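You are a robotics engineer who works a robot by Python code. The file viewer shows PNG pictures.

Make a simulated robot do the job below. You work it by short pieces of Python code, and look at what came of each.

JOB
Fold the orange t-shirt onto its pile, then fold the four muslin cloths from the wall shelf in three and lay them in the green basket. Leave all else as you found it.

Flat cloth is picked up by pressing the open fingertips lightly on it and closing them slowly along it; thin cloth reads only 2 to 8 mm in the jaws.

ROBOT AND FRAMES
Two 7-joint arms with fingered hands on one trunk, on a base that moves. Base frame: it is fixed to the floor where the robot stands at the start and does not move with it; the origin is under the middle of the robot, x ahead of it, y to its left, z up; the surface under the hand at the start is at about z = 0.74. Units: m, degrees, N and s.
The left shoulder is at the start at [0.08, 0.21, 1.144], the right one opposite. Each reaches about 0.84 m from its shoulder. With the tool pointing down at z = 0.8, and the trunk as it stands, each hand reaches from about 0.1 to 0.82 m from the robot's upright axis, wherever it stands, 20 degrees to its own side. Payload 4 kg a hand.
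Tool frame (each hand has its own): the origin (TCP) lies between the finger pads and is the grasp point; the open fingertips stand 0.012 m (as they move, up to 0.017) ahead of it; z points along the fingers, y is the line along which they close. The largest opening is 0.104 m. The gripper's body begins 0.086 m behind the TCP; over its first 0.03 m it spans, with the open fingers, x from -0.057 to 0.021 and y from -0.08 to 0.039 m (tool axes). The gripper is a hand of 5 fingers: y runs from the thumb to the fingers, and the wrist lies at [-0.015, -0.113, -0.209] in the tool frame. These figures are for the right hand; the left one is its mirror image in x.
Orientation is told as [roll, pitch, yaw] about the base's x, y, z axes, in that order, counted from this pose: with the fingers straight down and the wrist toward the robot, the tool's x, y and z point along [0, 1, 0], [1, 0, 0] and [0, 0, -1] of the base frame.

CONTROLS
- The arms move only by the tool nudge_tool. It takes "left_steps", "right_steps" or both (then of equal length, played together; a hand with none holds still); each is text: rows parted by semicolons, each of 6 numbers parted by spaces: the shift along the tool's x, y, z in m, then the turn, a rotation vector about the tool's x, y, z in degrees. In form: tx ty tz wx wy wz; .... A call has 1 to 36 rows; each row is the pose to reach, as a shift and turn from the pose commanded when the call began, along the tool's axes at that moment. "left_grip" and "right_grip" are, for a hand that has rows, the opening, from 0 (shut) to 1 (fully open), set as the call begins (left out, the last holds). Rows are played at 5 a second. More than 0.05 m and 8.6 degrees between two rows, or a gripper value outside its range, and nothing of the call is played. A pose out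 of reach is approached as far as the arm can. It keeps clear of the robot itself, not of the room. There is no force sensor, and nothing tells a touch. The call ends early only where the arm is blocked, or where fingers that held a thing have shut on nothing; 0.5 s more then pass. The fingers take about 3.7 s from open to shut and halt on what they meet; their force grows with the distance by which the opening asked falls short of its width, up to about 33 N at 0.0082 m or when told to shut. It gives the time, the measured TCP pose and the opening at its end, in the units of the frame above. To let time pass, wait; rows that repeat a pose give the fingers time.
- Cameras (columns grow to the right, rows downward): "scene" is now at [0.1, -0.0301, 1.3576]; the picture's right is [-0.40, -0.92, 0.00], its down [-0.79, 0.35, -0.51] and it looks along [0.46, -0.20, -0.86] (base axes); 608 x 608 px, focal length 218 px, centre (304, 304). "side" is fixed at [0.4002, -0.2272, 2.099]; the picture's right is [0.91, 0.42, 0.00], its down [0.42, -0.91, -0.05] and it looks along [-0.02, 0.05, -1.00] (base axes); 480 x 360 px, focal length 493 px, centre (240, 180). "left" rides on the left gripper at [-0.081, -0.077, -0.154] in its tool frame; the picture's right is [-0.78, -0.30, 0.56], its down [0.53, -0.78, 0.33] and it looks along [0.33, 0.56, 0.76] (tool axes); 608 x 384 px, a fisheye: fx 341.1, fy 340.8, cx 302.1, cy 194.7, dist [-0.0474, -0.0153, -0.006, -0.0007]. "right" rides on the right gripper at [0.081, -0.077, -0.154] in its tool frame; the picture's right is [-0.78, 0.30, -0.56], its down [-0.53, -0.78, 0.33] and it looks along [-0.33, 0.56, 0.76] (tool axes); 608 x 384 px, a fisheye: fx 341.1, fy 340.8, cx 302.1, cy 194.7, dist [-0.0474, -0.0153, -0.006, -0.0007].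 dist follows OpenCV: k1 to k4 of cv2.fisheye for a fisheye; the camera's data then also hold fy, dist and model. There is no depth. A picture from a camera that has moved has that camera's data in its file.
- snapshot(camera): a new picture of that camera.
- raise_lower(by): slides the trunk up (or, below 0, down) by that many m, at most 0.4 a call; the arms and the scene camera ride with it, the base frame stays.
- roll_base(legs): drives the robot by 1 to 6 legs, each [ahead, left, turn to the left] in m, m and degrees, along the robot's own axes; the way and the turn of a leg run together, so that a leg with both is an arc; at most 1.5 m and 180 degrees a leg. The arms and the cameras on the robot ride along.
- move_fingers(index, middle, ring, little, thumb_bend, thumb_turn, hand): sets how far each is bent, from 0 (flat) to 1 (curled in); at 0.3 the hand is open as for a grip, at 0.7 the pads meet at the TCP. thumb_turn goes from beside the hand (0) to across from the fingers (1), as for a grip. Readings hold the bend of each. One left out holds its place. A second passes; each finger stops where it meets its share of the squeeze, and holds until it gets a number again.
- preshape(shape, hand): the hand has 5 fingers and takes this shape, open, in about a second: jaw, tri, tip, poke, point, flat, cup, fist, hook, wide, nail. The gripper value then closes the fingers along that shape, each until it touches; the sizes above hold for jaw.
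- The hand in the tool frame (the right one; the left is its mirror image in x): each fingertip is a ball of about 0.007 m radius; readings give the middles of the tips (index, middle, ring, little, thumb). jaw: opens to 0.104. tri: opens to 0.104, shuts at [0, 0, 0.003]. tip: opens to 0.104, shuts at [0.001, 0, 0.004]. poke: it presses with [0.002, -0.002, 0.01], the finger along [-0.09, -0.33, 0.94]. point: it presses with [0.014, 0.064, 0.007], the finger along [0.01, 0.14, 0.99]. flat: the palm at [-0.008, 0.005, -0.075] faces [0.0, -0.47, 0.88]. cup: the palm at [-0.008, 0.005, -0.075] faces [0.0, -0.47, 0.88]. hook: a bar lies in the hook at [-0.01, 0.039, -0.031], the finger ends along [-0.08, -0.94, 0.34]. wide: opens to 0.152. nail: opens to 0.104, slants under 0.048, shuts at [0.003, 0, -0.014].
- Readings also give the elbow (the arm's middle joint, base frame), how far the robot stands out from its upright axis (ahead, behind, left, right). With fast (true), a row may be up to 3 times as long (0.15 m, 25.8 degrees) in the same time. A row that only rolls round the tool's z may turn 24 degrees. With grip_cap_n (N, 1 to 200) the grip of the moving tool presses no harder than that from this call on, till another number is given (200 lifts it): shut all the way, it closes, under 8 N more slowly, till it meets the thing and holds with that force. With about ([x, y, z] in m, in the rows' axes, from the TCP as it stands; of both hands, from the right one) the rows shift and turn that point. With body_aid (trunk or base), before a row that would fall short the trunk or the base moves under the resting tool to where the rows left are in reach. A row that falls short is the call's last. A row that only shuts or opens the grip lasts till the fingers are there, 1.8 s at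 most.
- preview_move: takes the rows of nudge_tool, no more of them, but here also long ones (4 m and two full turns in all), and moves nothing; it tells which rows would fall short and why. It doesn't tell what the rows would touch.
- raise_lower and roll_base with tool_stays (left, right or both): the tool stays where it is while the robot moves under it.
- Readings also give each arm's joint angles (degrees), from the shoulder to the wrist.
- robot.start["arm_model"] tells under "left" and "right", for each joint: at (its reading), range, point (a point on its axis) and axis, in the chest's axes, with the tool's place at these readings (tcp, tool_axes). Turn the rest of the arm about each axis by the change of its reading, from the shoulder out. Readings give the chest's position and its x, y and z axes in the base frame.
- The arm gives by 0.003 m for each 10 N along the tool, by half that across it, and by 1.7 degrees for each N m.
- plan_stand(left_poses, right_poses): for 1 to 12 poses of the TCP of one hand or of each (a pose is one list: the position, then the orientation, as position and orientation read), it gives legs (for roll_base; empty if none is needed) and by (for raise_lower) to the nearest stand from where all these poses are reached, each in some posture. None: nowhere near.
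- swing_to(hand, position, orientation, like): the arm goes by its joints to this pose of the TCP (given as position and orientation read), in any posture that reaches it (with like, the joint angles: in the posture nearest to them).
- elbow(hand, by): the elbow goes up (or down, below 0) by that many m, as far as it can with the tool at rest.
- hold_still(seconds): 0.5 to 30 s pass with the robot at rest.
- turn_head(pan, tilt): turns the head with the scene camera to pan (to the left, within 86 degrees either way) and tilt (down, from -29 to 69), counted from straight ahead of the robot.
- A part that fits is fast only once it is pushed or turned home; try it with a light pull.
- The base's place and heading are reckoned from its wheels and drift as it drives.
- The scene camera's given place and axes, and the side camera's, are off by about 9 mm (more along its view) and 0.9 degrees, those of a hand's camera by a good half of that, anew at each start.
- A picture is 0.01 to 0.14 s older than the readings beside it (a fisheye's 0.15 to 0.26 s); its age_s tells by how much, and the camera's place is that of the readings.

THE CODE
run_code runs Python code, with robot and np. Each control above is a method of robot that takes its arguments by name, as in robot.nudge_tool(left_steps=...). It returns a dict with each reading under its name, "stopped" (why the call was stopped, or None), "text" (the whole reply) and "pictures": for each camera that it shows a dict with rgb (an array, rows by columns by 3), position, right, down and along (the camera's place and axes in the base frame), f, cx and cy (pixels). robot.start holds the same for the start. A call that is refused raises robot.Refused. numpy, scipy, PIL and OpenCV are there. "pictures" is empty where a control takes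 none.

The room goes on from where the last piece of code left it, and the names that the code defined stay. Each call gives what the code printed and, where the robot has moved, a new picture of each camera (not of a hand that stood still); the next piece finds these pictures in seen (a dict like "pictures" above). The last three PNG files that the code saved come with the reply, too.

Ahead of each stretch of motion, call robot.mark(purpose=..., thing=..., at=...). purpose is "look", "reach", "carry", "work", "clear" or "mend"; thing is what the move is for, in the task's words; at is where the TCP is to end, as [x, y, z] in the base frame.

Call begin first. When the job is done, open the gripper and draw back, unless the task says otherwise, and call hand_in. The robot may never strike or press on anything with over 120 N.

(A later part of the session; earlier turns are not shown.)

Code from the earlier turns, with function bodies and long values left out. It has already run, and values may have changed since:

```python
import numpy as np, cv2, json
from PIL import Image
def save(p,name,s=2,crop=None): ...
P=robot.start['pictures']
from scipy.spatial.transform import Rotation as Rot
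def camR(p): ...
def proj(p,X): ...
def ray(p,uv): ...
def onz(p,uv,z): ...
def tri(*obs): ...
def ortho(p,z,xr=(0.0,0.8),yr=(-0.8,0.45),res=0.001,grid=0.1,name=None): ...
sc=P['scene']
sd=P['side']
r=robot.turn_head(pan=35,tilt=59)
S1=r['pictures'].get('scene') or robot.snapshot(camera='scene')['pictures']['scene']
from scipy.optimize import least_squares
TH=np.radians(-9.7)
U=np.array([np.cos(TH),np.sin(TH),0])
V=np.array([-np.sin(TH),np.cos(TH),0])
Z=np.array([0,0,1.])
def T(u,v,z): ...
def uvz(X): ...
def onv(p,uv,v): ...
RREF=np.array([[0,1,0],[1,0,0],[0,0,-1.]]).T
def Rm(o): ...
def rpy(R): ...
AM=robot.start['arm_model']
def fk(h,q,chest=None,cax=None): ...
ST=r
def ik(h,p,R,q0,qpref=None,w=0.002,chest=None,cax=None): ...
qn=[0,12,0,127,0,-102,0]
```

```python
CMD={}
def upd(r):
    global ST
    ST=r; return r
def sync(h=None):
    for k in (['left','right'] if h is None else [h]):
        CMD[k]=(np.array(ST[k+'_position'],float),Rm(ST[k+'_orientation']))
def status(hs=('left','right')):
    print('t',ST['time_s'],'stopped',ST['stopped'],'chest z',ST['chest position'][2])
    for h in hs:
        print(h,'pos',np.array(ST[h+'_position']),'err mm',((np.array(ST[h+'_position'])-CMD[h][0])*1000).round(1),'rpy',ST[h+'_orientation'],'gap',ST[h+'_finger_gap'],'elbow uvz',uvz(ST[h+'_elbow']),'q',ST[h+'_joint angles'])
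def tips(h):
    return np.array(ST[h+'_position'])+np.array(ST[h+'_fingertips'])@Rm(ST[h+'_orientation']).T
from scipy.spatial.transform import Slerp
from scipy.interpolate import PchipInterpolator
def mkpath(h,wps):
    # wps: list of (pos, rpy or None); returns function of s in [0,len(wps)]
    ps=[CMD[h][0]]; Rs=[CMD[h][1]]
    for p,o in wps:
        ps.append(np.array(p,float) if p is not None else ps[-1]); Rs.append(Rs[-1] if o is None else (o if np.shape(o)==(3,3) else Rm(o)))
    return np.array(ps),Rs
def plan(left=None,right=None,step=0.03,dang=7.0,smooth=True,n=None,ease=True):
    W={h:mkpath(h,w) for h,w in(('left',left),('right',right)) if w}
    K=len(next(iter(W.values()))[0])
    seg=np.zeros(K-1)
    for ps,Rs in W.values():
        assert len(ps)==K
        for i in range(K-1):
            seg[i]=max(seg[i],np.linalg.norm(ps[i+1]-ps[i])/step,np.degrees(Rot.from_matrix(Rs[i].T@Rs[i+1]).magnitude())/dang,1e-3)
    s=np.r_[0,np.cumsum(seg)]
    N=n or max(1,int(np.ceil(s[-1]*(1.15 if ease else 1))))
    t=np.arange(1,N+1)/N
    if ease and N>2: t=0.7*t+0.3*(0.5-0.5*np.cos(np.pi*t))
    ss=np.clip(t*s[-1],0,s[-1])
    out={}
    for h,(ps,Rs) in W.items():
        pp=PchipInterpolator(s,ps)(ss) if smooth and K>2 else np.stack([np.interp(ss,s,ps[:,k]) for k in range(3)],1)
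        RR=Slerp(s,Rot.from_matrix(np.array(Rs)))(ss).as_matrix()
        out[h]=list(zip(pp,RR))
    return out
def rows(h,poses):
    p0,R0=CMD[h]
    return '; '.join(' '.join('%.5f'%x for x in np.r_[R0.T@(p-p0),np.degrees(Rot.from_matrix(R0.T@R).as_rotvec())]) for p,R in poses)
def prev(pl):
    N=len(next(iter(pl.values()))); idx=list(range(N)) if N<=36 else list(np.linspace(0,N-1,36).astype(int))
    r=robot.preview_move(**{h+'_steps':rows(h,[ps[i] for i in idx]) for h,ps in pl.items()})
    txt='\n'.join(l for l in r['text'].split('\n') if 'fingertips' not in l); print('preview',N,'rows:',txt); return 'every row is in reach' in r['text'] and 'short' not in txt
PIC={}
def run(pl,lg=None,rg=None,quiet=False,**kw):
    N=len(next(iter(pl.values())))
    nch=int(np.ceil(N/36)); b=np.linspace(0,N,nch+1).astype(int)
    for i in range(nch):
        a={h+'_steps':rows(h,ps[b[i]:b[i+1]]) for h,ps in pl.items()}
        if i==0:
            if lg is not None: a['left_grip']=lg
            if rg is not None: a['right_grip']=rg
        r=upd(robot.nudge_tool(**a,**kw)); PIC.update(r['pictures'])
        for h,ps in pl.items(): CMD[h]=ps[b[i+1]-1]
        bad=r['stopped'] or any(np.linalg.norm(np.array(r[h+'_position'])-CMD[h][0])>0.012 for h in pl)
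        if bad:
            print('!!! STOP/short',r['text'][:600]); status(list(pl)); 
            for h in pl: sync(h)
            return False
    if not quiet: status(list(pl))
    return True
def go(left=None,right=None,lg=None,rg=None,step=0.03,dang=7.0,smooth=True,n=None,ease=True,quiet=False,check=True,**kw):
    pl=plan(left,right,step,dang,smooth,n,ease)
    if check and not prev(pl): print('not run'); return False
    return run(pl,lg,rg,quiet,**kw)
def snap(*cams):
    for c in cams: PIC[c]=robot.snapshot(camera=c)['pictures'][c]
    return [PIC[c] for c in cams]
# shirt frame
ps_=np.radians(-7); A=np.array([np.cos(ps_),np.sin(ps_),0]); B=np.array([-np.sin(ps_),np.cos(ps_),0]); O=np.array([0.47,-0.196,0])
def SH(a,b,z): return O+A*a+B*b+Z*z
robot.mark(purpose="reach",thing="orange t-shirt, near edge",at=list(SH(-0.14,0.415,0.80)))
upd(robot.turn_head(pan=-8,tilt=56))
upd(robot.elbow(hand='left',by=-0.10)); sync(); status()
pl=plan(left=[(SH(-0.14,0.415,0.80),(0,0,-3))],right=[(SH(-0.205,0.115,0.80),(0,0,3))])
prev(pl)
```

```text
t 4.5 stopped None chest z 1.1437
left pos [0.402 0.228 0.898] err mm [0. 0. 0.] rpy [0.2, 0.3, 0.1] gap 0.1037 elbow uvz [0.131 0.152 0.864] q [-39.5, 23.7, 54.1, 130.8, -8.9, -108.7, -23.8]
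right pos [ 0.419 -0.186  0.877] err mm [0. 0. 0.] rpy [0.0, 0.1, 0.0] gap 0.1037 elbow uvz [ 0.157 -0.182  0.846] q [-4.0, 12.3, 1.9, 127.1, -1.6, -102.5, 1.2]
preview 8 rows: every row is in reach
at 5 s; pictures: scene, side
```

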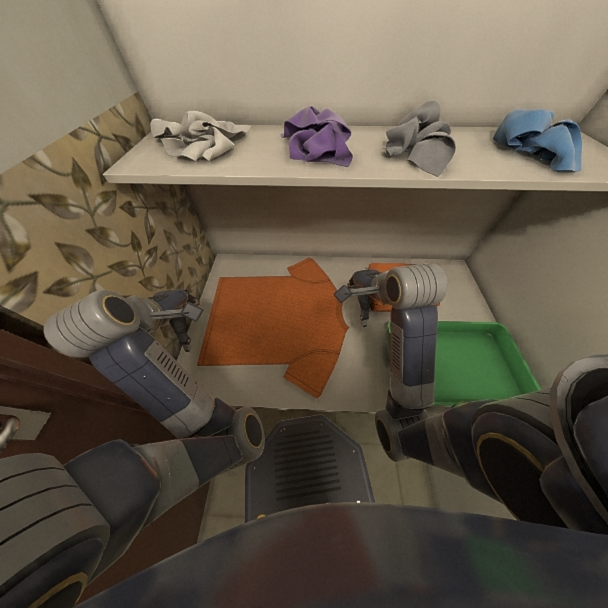

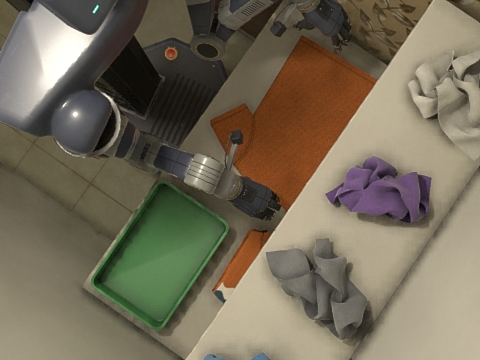

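```python
S2=snap('scene')[0]
run(pl,lg=0.36,rg=0.42)
for h in('left','right'): print(h,ST[h+'_fingertips'],ST[h+'_bend'])
S3,D3,L3,R3=snap('scene','side','left','right')
ortho(S3,0.743,name='a.png')
a=ortho(L3,0.743,xr=(0.15,0.8),yr=(-0.3,0.4));b=ortho(R3,0.743,xr=(0.15,0.8),yr=(-0.5,0.3))
Image.fromarray(np.hstack([a,b])).save('b.png')
save(S3,'c.png',6,(330,230,520,340))
```

```text
t 7.2 stopped None chest z 1.1437
left pos [0.381 0.232 0.801] err mm [-0.8 -0.9  0.8] rpy [-0.2, -0.1, -2.9] gap 0.038 elbow uvz [-0.037  0.265  0.857] q [-48.6, -15.2, 53.8, 126.6, 14.4, -79.7, -0.7]
right pos [ 0.281 -0.057  0.8  ] err mm [ 0.5 -0.1  0.1] rpy [0.0, -0.1, 3.1] gap 0.0443 elbow uvz [ 0.029 -0.267  0.865] q [-26.8, -18.4, -24.3, 132.0, -32.8, -86.5, 38.7]
left [[-0.006, 0.0257, 0.0037], [0.0108, 0.0258, 0.0046], [0.0269, 0.0264, -0.0002], [0.0423, 0.0289, -0.0121], [-0.0001, -0.0265, 0.0039]] [0.56, 0.56, 0.55, 0.55, 0.56, 1.0]
right [[0.0063, 0.0283, 0.0045], [-0.0111, 0.0293, 0.0027], [-0.0268, 0.0285, 0.0008], [-0.0414, 0.0317, -0.0117], [0.0, -0.0306, 0.0031]] [0.54, 0.53, 0.53, 0.53, 0.53, 1.0]
at 7 s; pictures: scene, right, left, side, a.png, b.png, c.png
```

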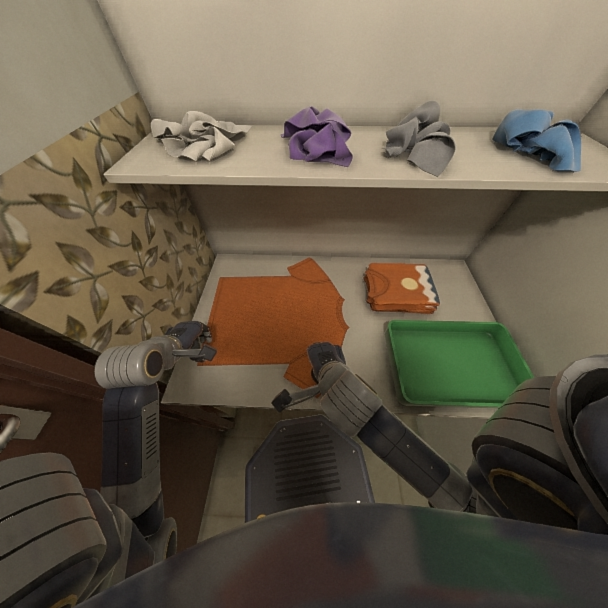

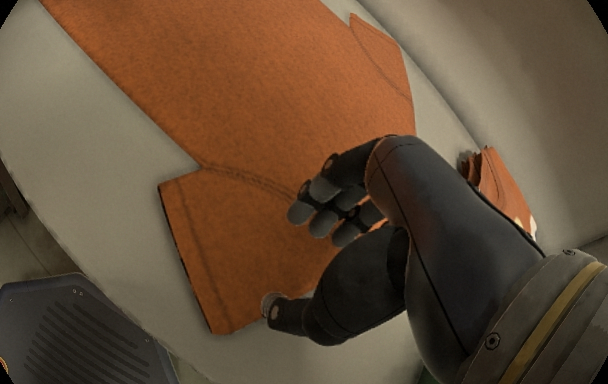

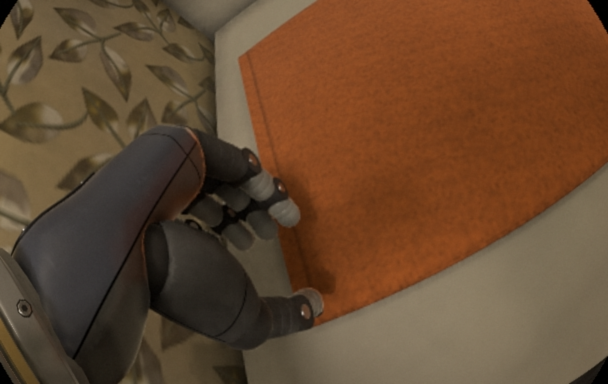

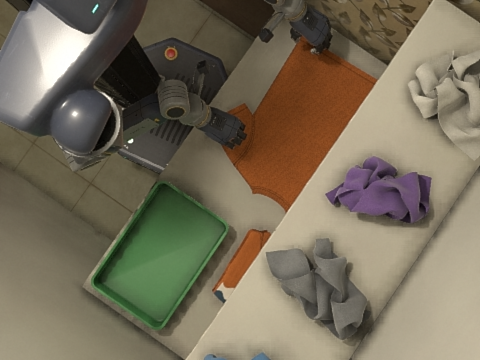

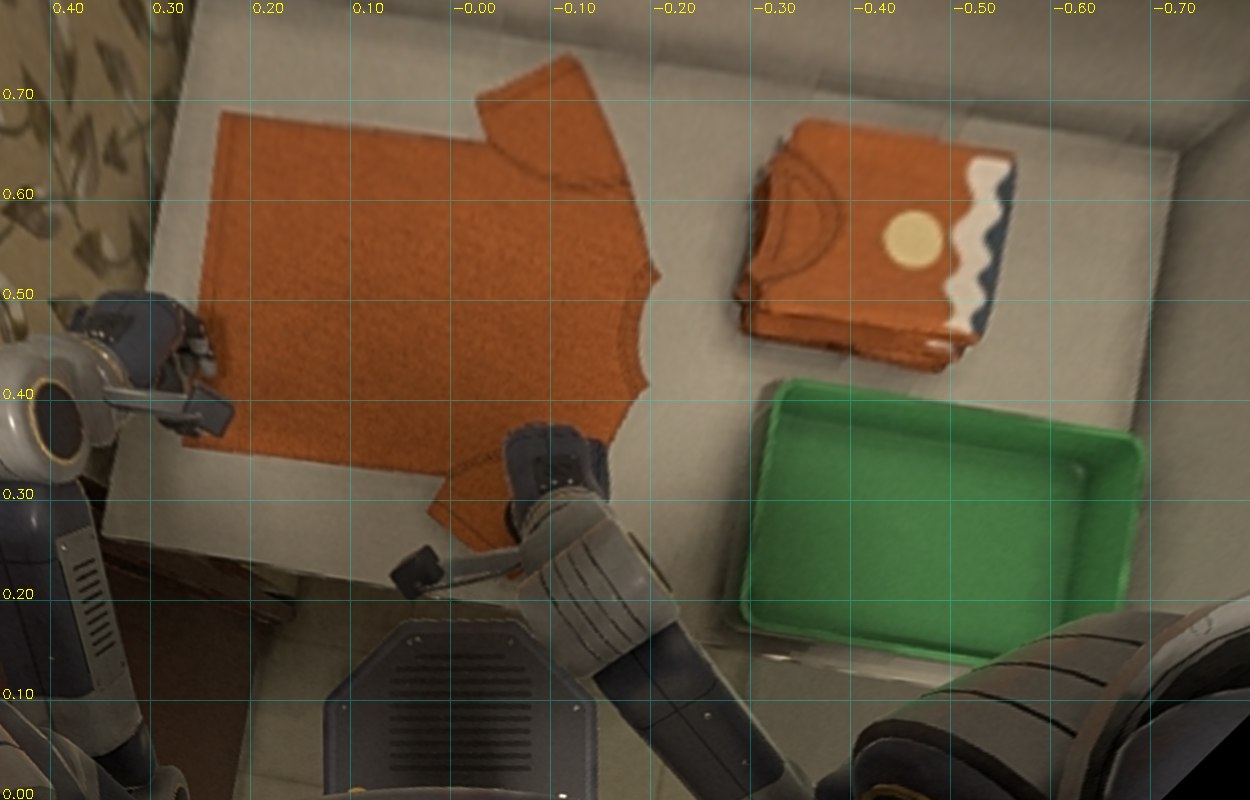

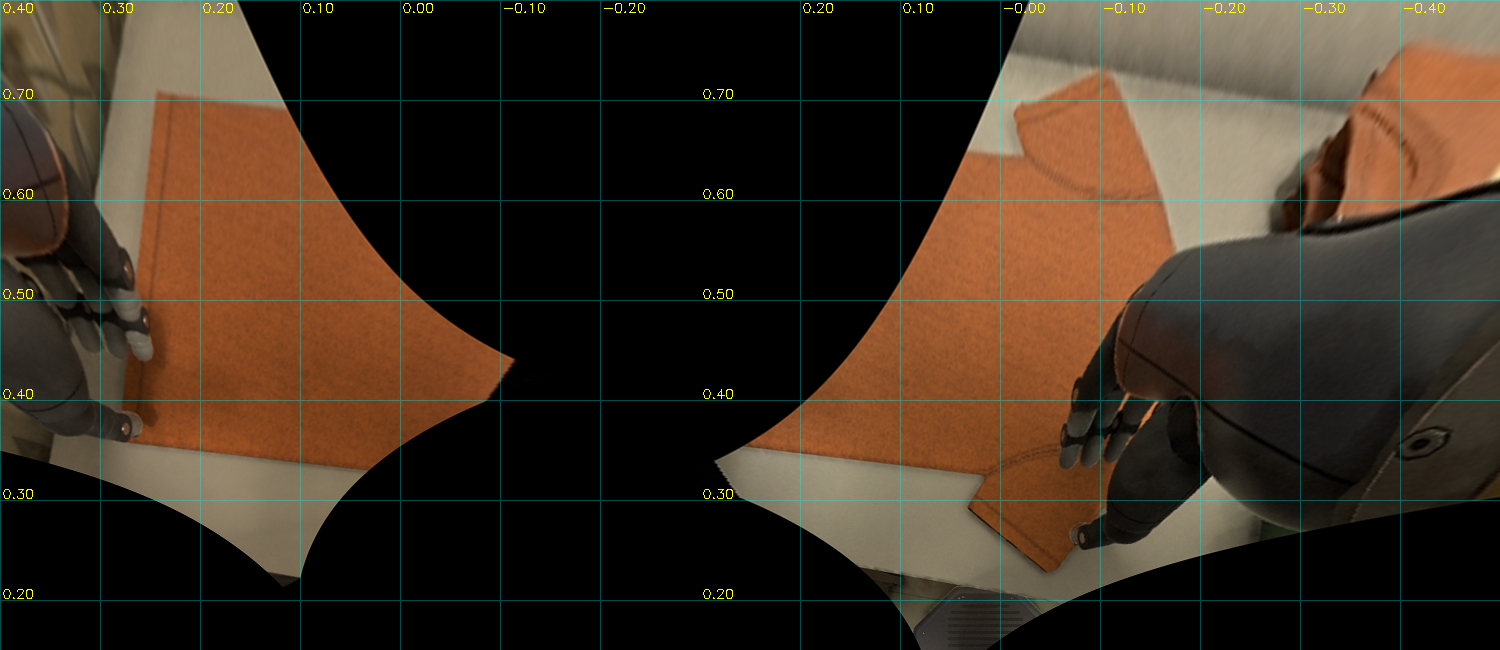

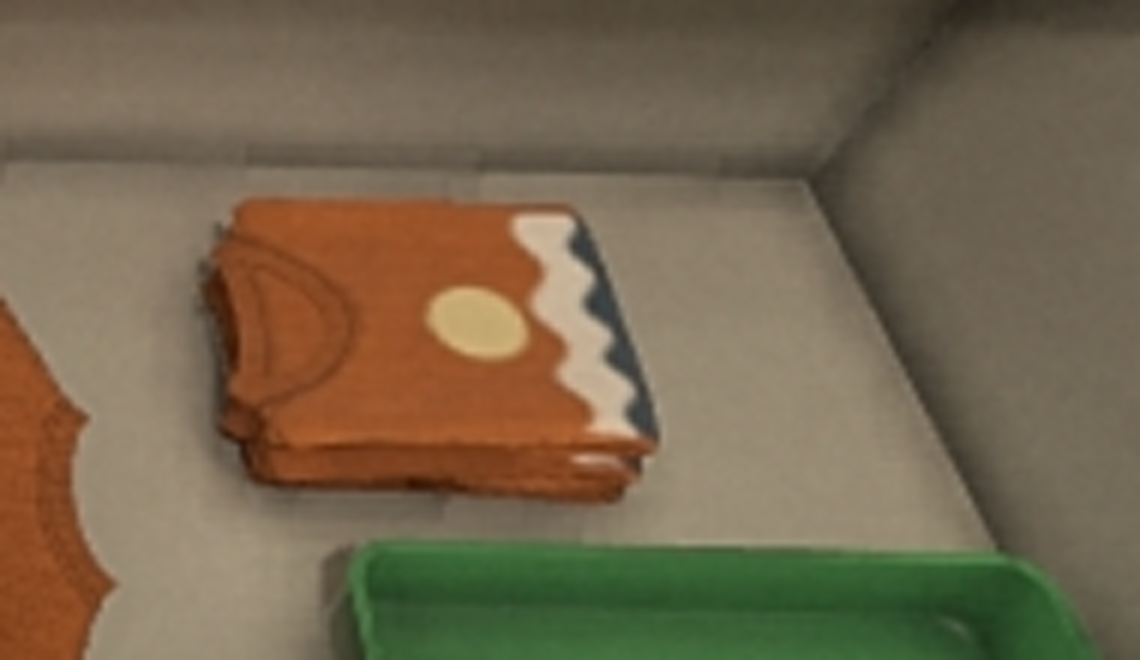

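```python
from scipy.ndimage import map_coordinates
CAL={c:np.zeros(6) for c in('scene','side','left','right')}
def cal(p,c,x=None):
    x=CAL[c] if x is None else x
    R=camR(p); u_,_,vt=np.linalg.svd(R); R=u_@vt
    q=dict(p); q['position']=np.array(p['position'],float)+R@x[:3]
    R2=R@Rot.from_rotvec(x[3:6]).as_matrix()
    q['right'],q['down'],q['along']=R2.T
    return q
views=[('scene',P['scene']),('scene',S1),('scene',S2),('scene',S3),('side',P['side']),('side',D3),('left',P['left']),('left',L3),('right',P['right']),('right',R3)]
poly=np.array([(0.359,0.276),(0.695,0.238),(0.658,-0.033),(0.697,-0.022),(0.740,-0.117),(0.525,-0.203),(0.415,-0.19),(0.226,-0.052),(0.292,0.03),(0.327,0.012)])
edges=[(0,1),(1,2),(2,3),(3,4),(4,5),(6,7),(7,8),(8,9),(9,0)]
def orange(rgb):
    f=rgb.astype(float)+1; return (f[...,0]-f[...,2])/(f[...,0]+f[...,2])
def unpack(x):
    return {c:x[6*i:6*i+6] for i,c in enumerate(CAL)}, x[24], x[25:].reshape(-1,2)
x=np.r_[np.zeros(24),0.743,poly.ravel()]
for it,rng in enumerate((0.02,0.012,0.008,0.006)):
    C,zt,pg=unpack(x); obs=[]
    for vi,(c,p) in enumerate(views):
        q=cal(p,c,C[c]); og=orange(p['rgb']); gr=p['rgb'][...,1].astype(float); H,Wd=og.shape
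        for ei,(i,j) in enumerate(edges):
            a,b=pg[i],pg[j]; L=np.linalg.norm(b-a); d=(b-a)/L; nrm=np.array([-d[1],d[0]])
            for s in np.arange(0.012,L-0.011,0.012):
                m=a+d*s; ts=np.linspace(-rng-0.006,rng+0.006,61)
                uv=proj(q,np.c_[m+ts[:,None]*nrm,np.full(61,zt)])
                if uv.min()<3 or uv[:,0].max()>Wd-4 or uv[:,1].max()>H-4: continue
                o=map_coordinates(og,uv[:,::-1].T,order=1); g=map_coordinates(gr,uv[:,::-1].T,order=1); bl=map_coordinates(p['rgb'][...,2].astype(float),uv[:,::-1].T,order=1)
                if not(o[:6].min()>0.42 and o[-6:].max()<0.24 and o[-6:].min()>0.05 and g[-6:].min()>70 and g[-6:].max()<165): continue
                mid=(bl[:6].mean()+bl[-6:].mean())/2; k=np.where((bl[:-1]<mid)&(bl[1:]>=mid))[0]
                if len(k)!=1: continue
                k=k[0]; f=(mid-bl[k])/(bl[k+1]-bl[k]); obs.append((vi,ei,*(uv[k]*(1-f)+uv[k+1]*f)))
    obs=np.array(obs)
    rays0=np.array([camR(views[int(o[0])][1]).T@ray(views[int(o[0])][1],o[2:]) for o in obs])
    def res(x):
        C,zt,pg=unpack(x); out=np.zeros(len(obs))
        for vi,(c,p) in enumerate(views):
            q=cal(p,c,C[c]); m=obs[:,0]==vi
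            d=rays0[m]@camR(q).T; o=q['position']; t=(zt-o[2])/d[:,2]; X=(o+d*t[:,None])[:,:2]
            e=np.array(edges)[obs[m,1].astype(int)]; a=pg[e[:,0]]; b=pg[e[:,1]]; dd=(b-a)/np.linalg.norm(b-a,axis=1)[:,None]
            out[m]=(dd[:,0]*(X-a)[:,1]-dd[:,1]*(X-a)[:,0])/(t/p['f'])/1.2
        pr=[np.r_[C[c][:3]/(0.006 if c in('scene','side') else 0.003),C[c][3:]/np.radians(0.55 if c in('scene','side') else 0.3)] for c in C]
        return np.r_[out,np.concatenate(pr),(zt-0.743)/0.006,(pg-poly).ravel()/0.03]
    s=least_squares(res,x,loss='soft_l1'); x=s.x
    print(it,len(obs),np.sqrt(np.mean(s.fun[:len(obs)]**2)),[int((obs[:,0]==v).sum()) for v in range(len(views))])
C,zt,pg=unpack(x)
for c in C: print(c,(C[c][:3]*1000).round(1),np.degrees(C[c][3:]).round(2))
print(zt,np.sqrt(np.diag(np.linalg.inv(s.jac.T@s.jac)))[24]); print(pg)
print(np.c_[(pg-O[:2])@A[:2],(pg-O[:2])@B[:2]])
CAL.update({c:C[c].copy() for c in C})
```

```text
0 632 0.6800804571736803 [81, 52, 114, 88, 51, 47, 68, 40, 42, 49]
1 684 0.5779728348013361 [82, 69, 122, 96, 61, 48, 67, 40, 47, 52]
2 685 0.6379533193597913 [85, 70, 123, 97, 60, 46, 69, 45, 48, 42]
3 687 0.6223453999855748 [84, 70, 120, 99, 58, 46, 70, 45, 49, 46]
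scene [-6.3  0.3  8.8] [ 0.1  -0.11  0.31]
side [-1.   1.5 -6.1] [-0.07 -0.04  0.63]
left [ 3.5 -4.9  4.8] [-0.39  0.69  0.66]
right [ 4.7  2.  -4.7] [-0.08  0.21  0.5 ]
0.7413992331755075 0.0037126181246285367
[[ 0.361  0.276]
 [ 0.694  0.233]
 [ 0.661 -0.03 ]
 [ 0.705 -0.018]
 [ 0.753 -0.124]
 [ 0.525 -0.202]
 [ 0.417 -0.187]
 [ 0.217 -0.06 ]
 [ 0.292  0.033]
 [ 0.328  0.01 ]]
[[-0.166  0.455]
 [ 0.17   0.453]
 [ 0.17   0.188]
 [ 0.211  0.205]
 [ 0.272  0.106]
 [ 0.055  0.001]
 [-0.054  0.003]
 [-0.268  0.104]
 [-0.204  0.205]
 [-0.167  0.187]]
at 7 s; pictures: none, as the robot has not moved
```

```python
robot.mark(purpose="reach",thing="orange t-shirt, near edge",at=list(SH(-0.137,0.415,0.753)))
def rep():
    for h in('left','right'):
        print('  ',h,'cmd z %.4f'%CMD[h][0][2],'z %.4f'%ST[h+'_position'][2],'rpy',ST[h+'_orientation'],'tipz tool',(np.array(ST[h+'_fingertips'])[:,2]*1000).round(1),'tip y',(np.array(ST[h+'_fingertips'])[:,1]*1000).round(1),'bottom',(tips(h)[:,2]-0.007).round(4).tolist(),'gap',ST[h+'_finger_gap'])
rep()
go(left=[(SH(-0.137,0.415,0.759),None)],right=[(SH(-0.205,0.118,0.759),None)],step=0.015,quiet=True); rep()
go(left=[(SH(-0.137,0.415,0.755),None)],right=[(SH(-0.205,0.118,0.755),None)],n=1,quiet=True,check=False); rep()
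```

```text
left cmd z 0.8000 z 0.8008 rpy [-0.2, -0.1, -2.9] tipz tool [  3.7   4.6  -0.2 -12.1   3.9] tip y [ 25.7  25.8  26.4  28.9 -26.5] bottom [0.7902, 0.7892, 0.794, 0.8058, 0.7899] gap 0.038
   right cmd z 0.8000 z 0.8001 rpy [0.0, -0.1, 3.1] tipz tool [  4.5   2.7   0.8 -11.7   3.1] tip y [ 28.3  29.3  28.5  31.7 -30.6] bottom [0.7886, 0.7905, 0.7923, 0.8049, 0.7899] gap 0.0443
preview 4 rows: every row is in reach
   left cmd z 0.7590 z 0.7594 rpy [-0.2, -0.1, -2.9] tipz tool [  3.7   4.6  -0.2 -12.1   3.9] tip y [ 25.7  25.8  26.4  28.9 -26.5] bottom [0.7488, 0.7478, 0.7526, 0.7644, 0.7485] gap 0.038
   right cmd z 0.7590 z 0.7592 rpy [0.0, -0.1, 3.1] tipz tool [  4.5   2.7   0.8 -11.7   3.1] tip y [ 28.3  29.3  28.5  31.7 -30.6] bottom [0.7477, 0.7496, 0.7514, 0.764, 0.749] gap 0.0443
   left cmd z 0.7550 z 0.7560 rpy [-0.2, -0.1, -2.9] tipz tool [  3.7   4.6  -0.2 -12.1   3.9] tip y [ 25.7  25.8  26.4  28.9 -26.5] bottom [0.7454, 0.7444, 0.7492, 0.761, 0.7451] gap 0.038
   right cmd z 0.7550 z 0.7558 rpy [0.0, 0.0, 3.1] tipz tool [  4.5   2.7   0.8 -11.7   3.1] tip y [ 28.3  29.3  28.5  31.7 -30.6] bottom [0.7443, 0.7461, 0.748, 0.7605, 0.7457] gap 0.0443
at 9 s; pictures: scene, right, left, side
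```

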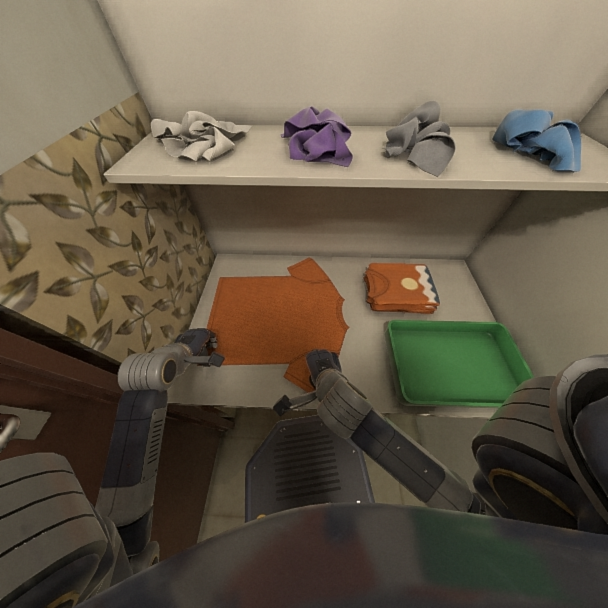

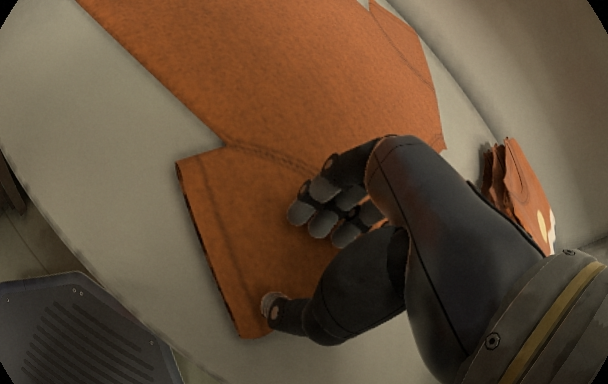

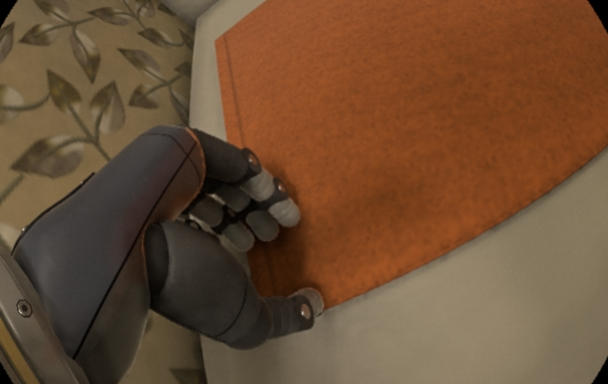

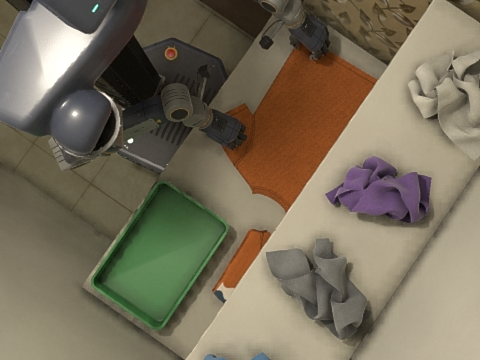

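```python
go(left=[(SH(-0.137,0.415,0.7505),None)],right=[(SH(-0.205,0.118,0.7505),None)],n=1,quiet=True,check=False); rep()
```

```text
left cmd z 0.7505 z 0.7529 rpy [-0.2, -0.3, -2.9] tipz tool [  3.7   4.6  -0.2 -12.1   3.9] tip y [ 25.7  25.8  26.4  28.9 -26.5] bottom [0.7424, 0.7414, 0.7461, 0.758, 0.7419] gap 0.0382
   right cmd z 0.7505 z 0.7531 rpy [0.1, -0.3, 3.1] tipz tool [  4.5   2.7   0.8 -11.7   3.1] tip y [ 28.3  29.3  28.5  31.7 -30.6] bottom [0.7418, 0.7435, 0.7454, 0.7579, 0.7428] gap 0.0445
at 10 s; pictures: scene, left, side
```

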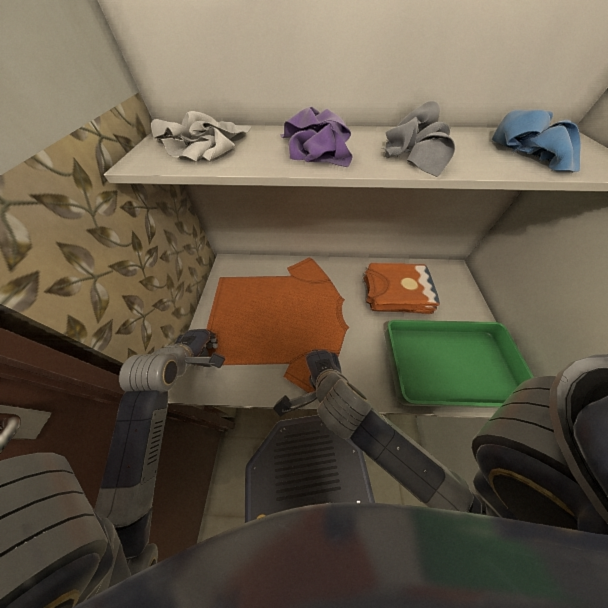

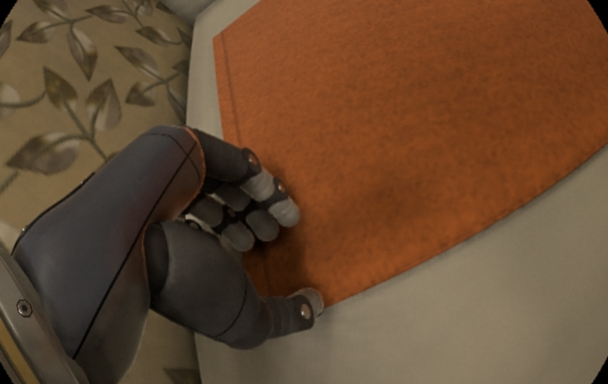

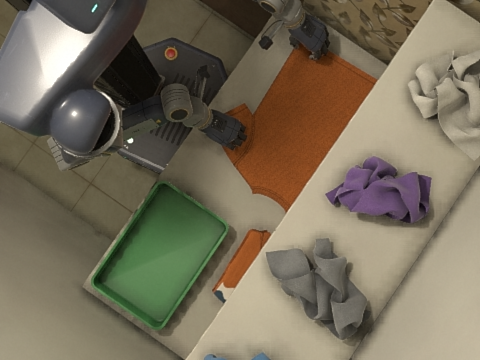

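```python
def hold(hs,n,lg=None,rg=None,**kw):
    return run({h:[CMD[h]]*n for h in hs},lg,rg,quiet=True,**kw)
robot.mark(purpose="work",thing="orange t-shirt, pinch the near edge",at=list(CMD['left'][0]))
hold(('left','right'),2,0,0); rep(); print(ST['time_s'])
def hands(s=2):
    L,R=snap('left','right'); save(np.hstack([L['rgb'][100:384,120:450],R['rgb'][100:384,160:490]]),'a.png',2.5)
hands()
```

```text
left cmd z 0.7505 z 0.7538 rpy [-0.2, -0.3, -2.9] tipz tool [  4.8   4.    0.9 -11.8   4.2] tip y [ 6.3  2.8  0.   1.4 -6.1] bottom [0.7421, 0.7428, 0.7458, 0.7585, 0.7426] gap 0.0
   right cmd z 0.7505 z 0.7526 rpy [0.0, -0.2, 3.1] tipz tool [  1.6   2.5   1.2 -12.    1.8] tip y [ -0.6  -1.2   0.5   2.4 -10.5] bottom [0.744, 0.7431, 0.7444, 0.7576, 0.7438] gap 0.0
12.7
at 13 s; pictures: scene, right, left, side, a.png
```

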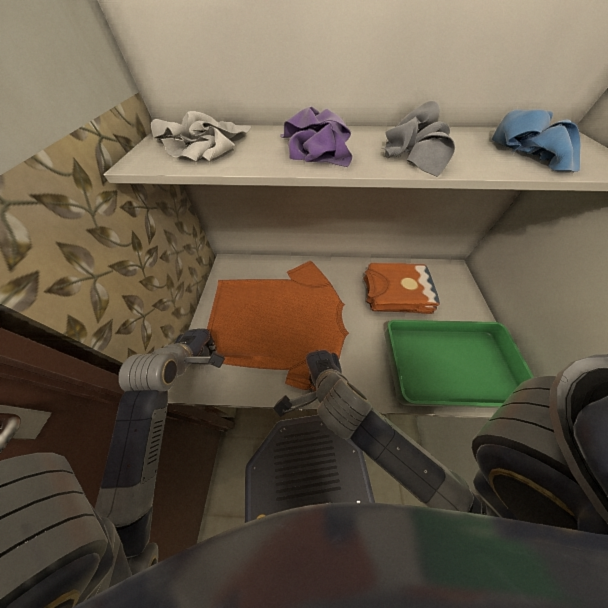

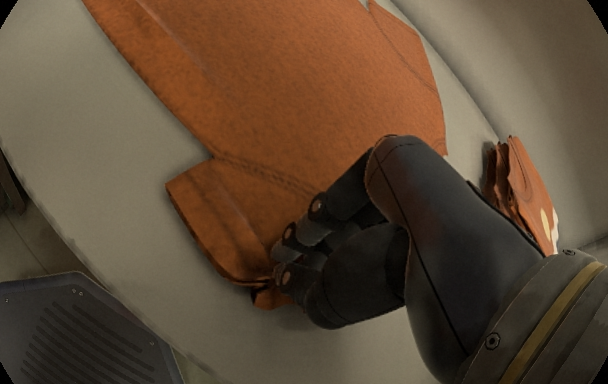

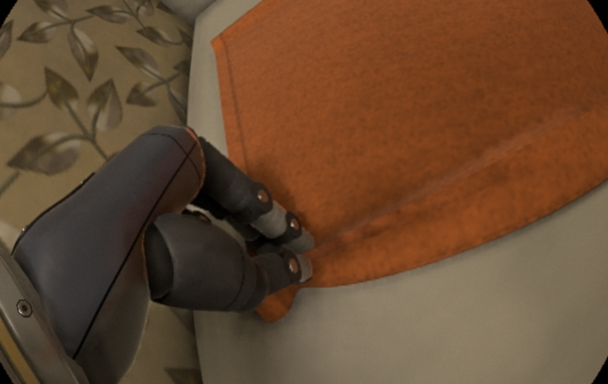

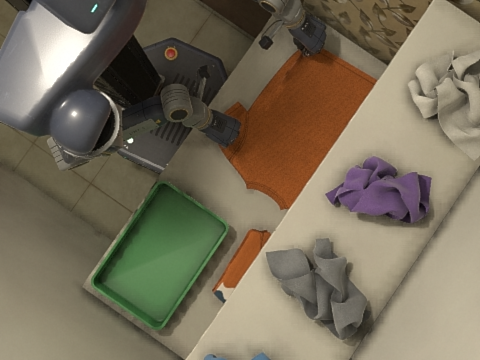

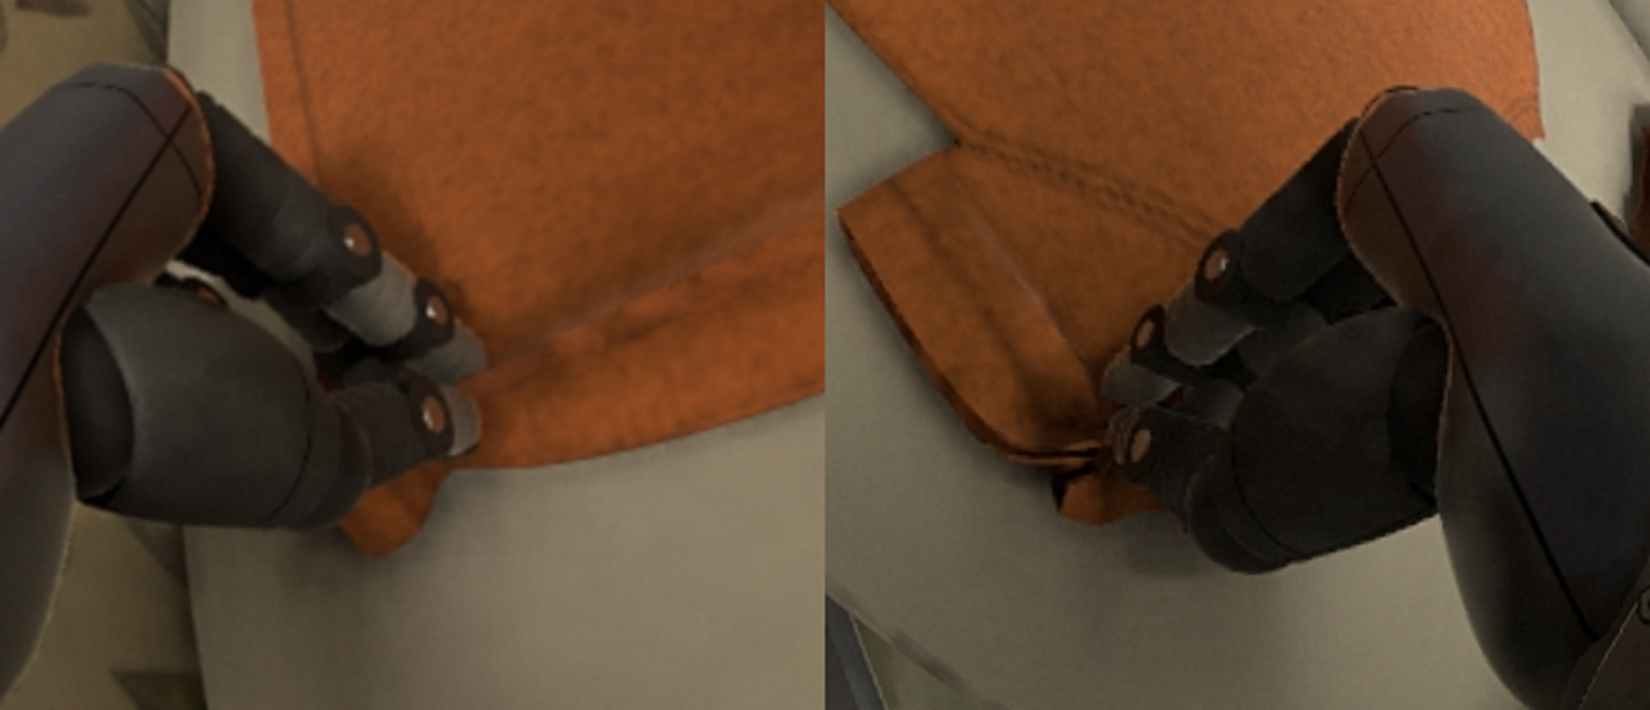

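```python
robot.mark(purpose="work",thing="orange t-shirt, fold the near side in",at=list(SH(-0.11,0.415,0.79)))
go(left=[(SH(-0.134,0.415,0.768),None),(SH(-0.112,0.415,0.785),None)],right=[(SH(-0.19,0.118,0.795),None),(SH(-0.12,0.118,0.835),None)],step=0.018)
def orthoF(p,z,Oo,Aa,Bb,ar,br,res=0.001,grid=0.05,name=None):
    xs=np.arange(ar[1],ar[0],-res); ys=np.arange(br[1],br[0],-res)
    X,Y=np.meshgrid(xs,ys,indexing='ij')
    uv=proj(p,Oo+X[...,None]*Aa+Y[...,None]*Bb+Z*z).astype(np.float32)
    im=cv2.remap(np.ascontiguousarray(p['rgb']),uv[...,0],uv[...,1],cv2.INTER_CUBIC)
    if grid:
        ov=im.copy()
        for x in np.arange(np.ceil(ar[0]/grid)*grid,ar[1],grid):
            r=int(round((ar[1]-x)/res)); cv2.line(ov,(0,r),(im.shape[1],r),(0,255,255),1)
            for m in(im,ov): cv2.putText(m,'%.2f'%x,(2,r-2),0,0.42,(255,255,0),1)
        for y in np.arange(np.ceil(br[0]/grid)*grid,br[1],grid):
            c=int(round((br[1]-y)/res)); cv2.line(ov,(c,0),(c,im.shape[0]),(0,255,255),1)
            for m in(im,ov): cv2.putText(m,'%.2f'%y,(c+2,12),0,0.42,(255,255,0),1)
        im=cv2.addWeighted(im,0.78,ov,0.22,0)
    if name: Image.fromarray(im).save(name)
    return im
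def shview(z=0.743,cams=('scene','side','left','right'),ar=(-0.3,0.3),br=(-0.12,0.52)):
    ims=[orthoF(cal(snap(c)[0],c),z,O,A,B,ar,br,res=0.0009) for c in cams]
    if len(ims)==4: im=np.vstack([np.hstack(ims[:2]),np.hstack(ims[2:])])
    else: im=np.hstack(ims)
    Image.fromarray(im).save('b.png')
hands(); shview()
```

```text
preview 9 rows: every row is in reach
t 15.5 stopped None chest z 1.1437
left pos [0.409 0.228 0.786] err mm [-0.8 -1.2  1.1] rpy [-0.2, -0.1, -2.9] gap 0.0 elbow uvz [-0.009  0.241  0.848] q [-48.6, -8.1, 54.8, 120.4, 10.9, -78.5, -5.1]
right pos [ 0.365 -0.064  0.836] err mm [-0.3 -0.   1. ] rpy [0.0, -0.1, 3.1] gap 0.0 elbow uvz [ 0.108 -0.204  0.843] q [-18.9, 1.7, -17.3, 126.8, -18.9, -95.8, 25.8]
at 16 s; pictures: scene, right, left, side, a.png, b.png
```

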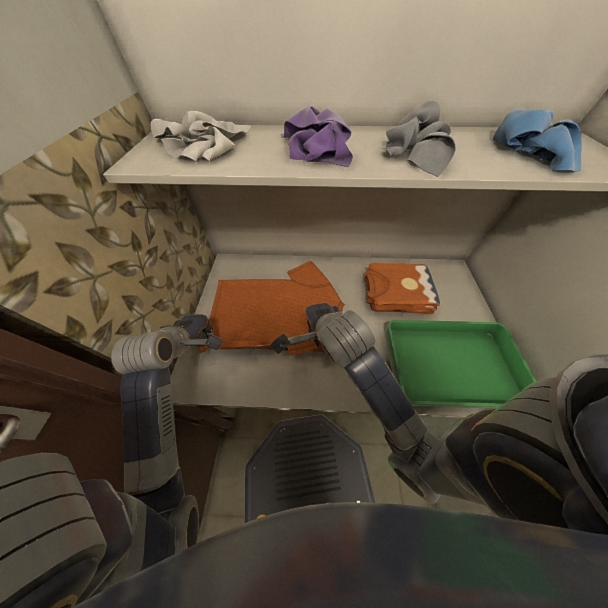

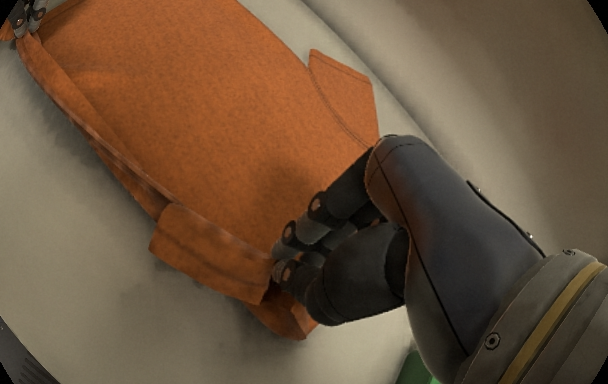

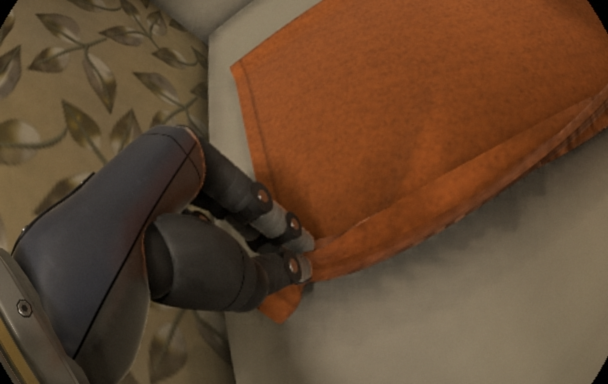

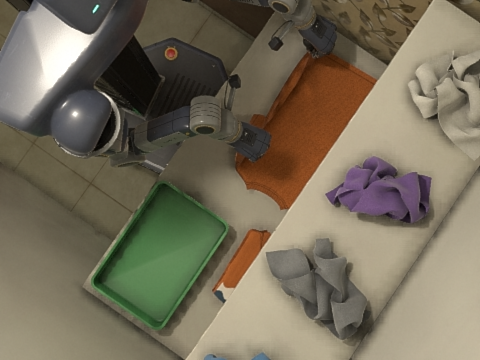

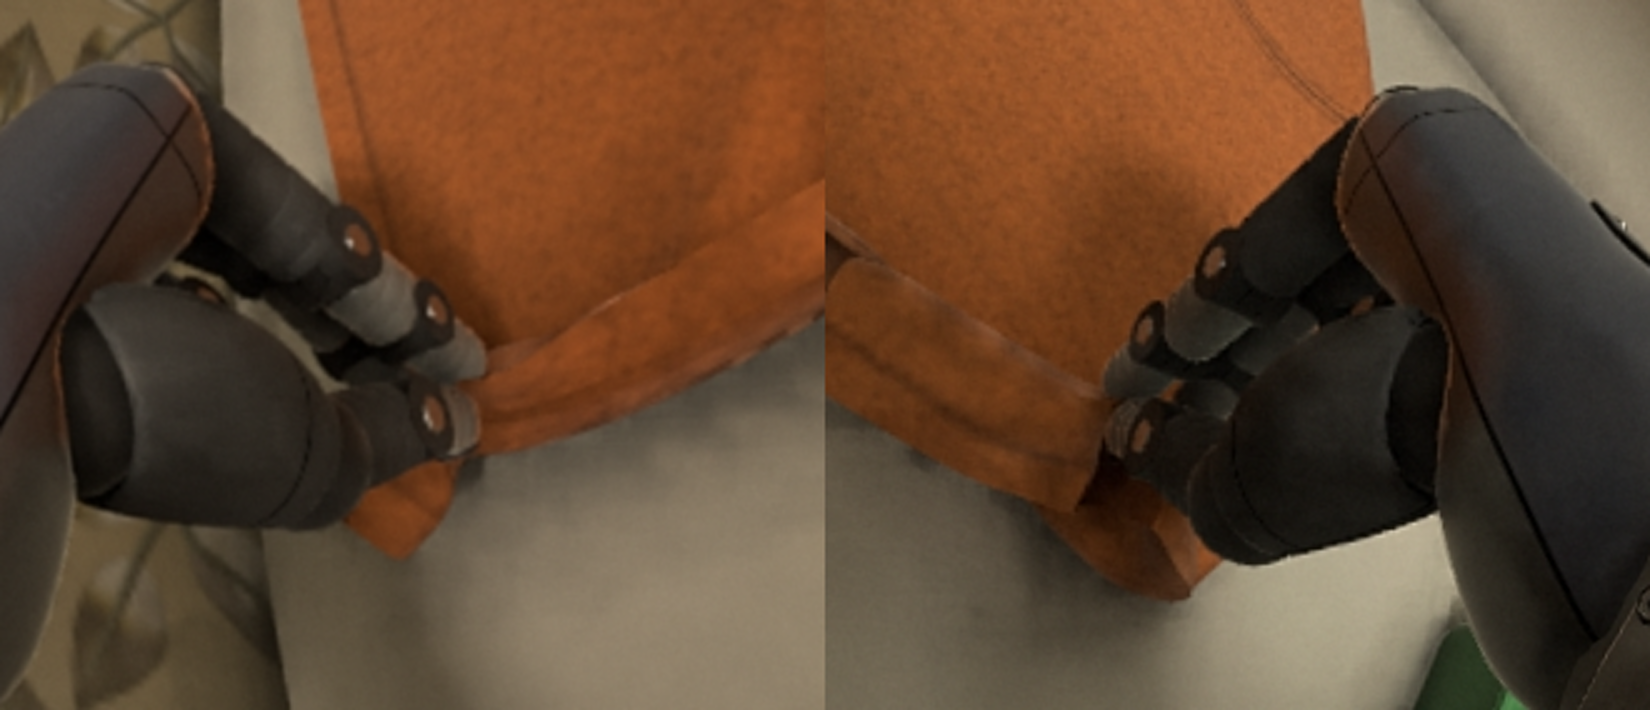

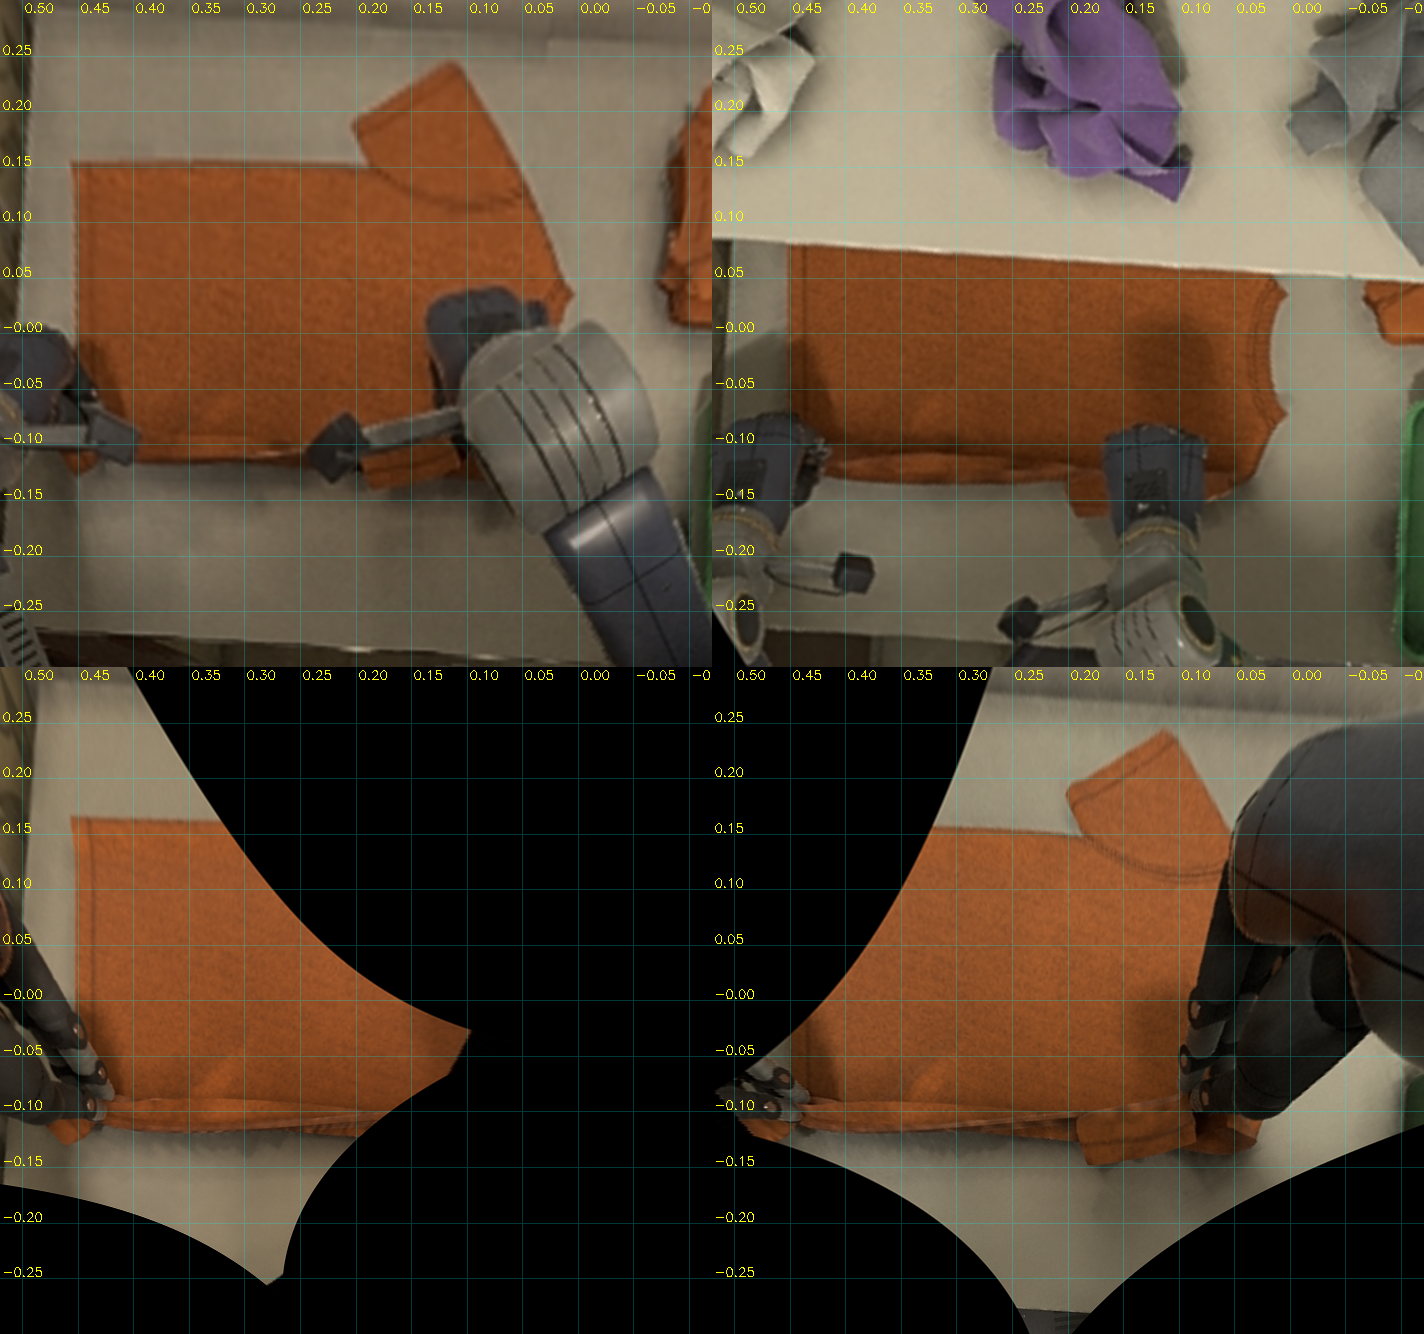

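```python
robot.mark(purpose="work",thing="orange t-shirt, fold the near side in",at=list(SH(-0.068,0.415,0.764)))
go(left=[(SH(-0.087,0.415,0.781),None),(SH(-0.068,0.415,0.764),None)],right=[(SH(-0.055,0.118,0.81),None),(SH(-0.018,0.118,0.768),None)],step=0.018)
hands(); shview()
```

```text
preview 9 rows: every row is in reach
t 18.1 stopped None chest z 1.1438
left pos [0.453 0.224 0.766] err mm [-0.3 -0.7  1.6] rpy [-0.2, -0.1, -2.9] gap 0.0 elbow uvz [0.039 0.203 0.844] q [-47.0, 3.5, 56.7, 110.2, 5.5, -76.0, -13.0]
right pos [ 0.466 -0.077  0.768] err mm [-0.3 -0.8  0.4] rpy [0.0, 0.0, 3.1] gap 0.0 elbow uvz [ 0.14  -0.187  0.844] q [-12.1, 8.7, -11.2, 104.1, -10.8, -77.7, 19.6]
at 19 s; pictures: scene, right, left, side, a.png, b.png
```

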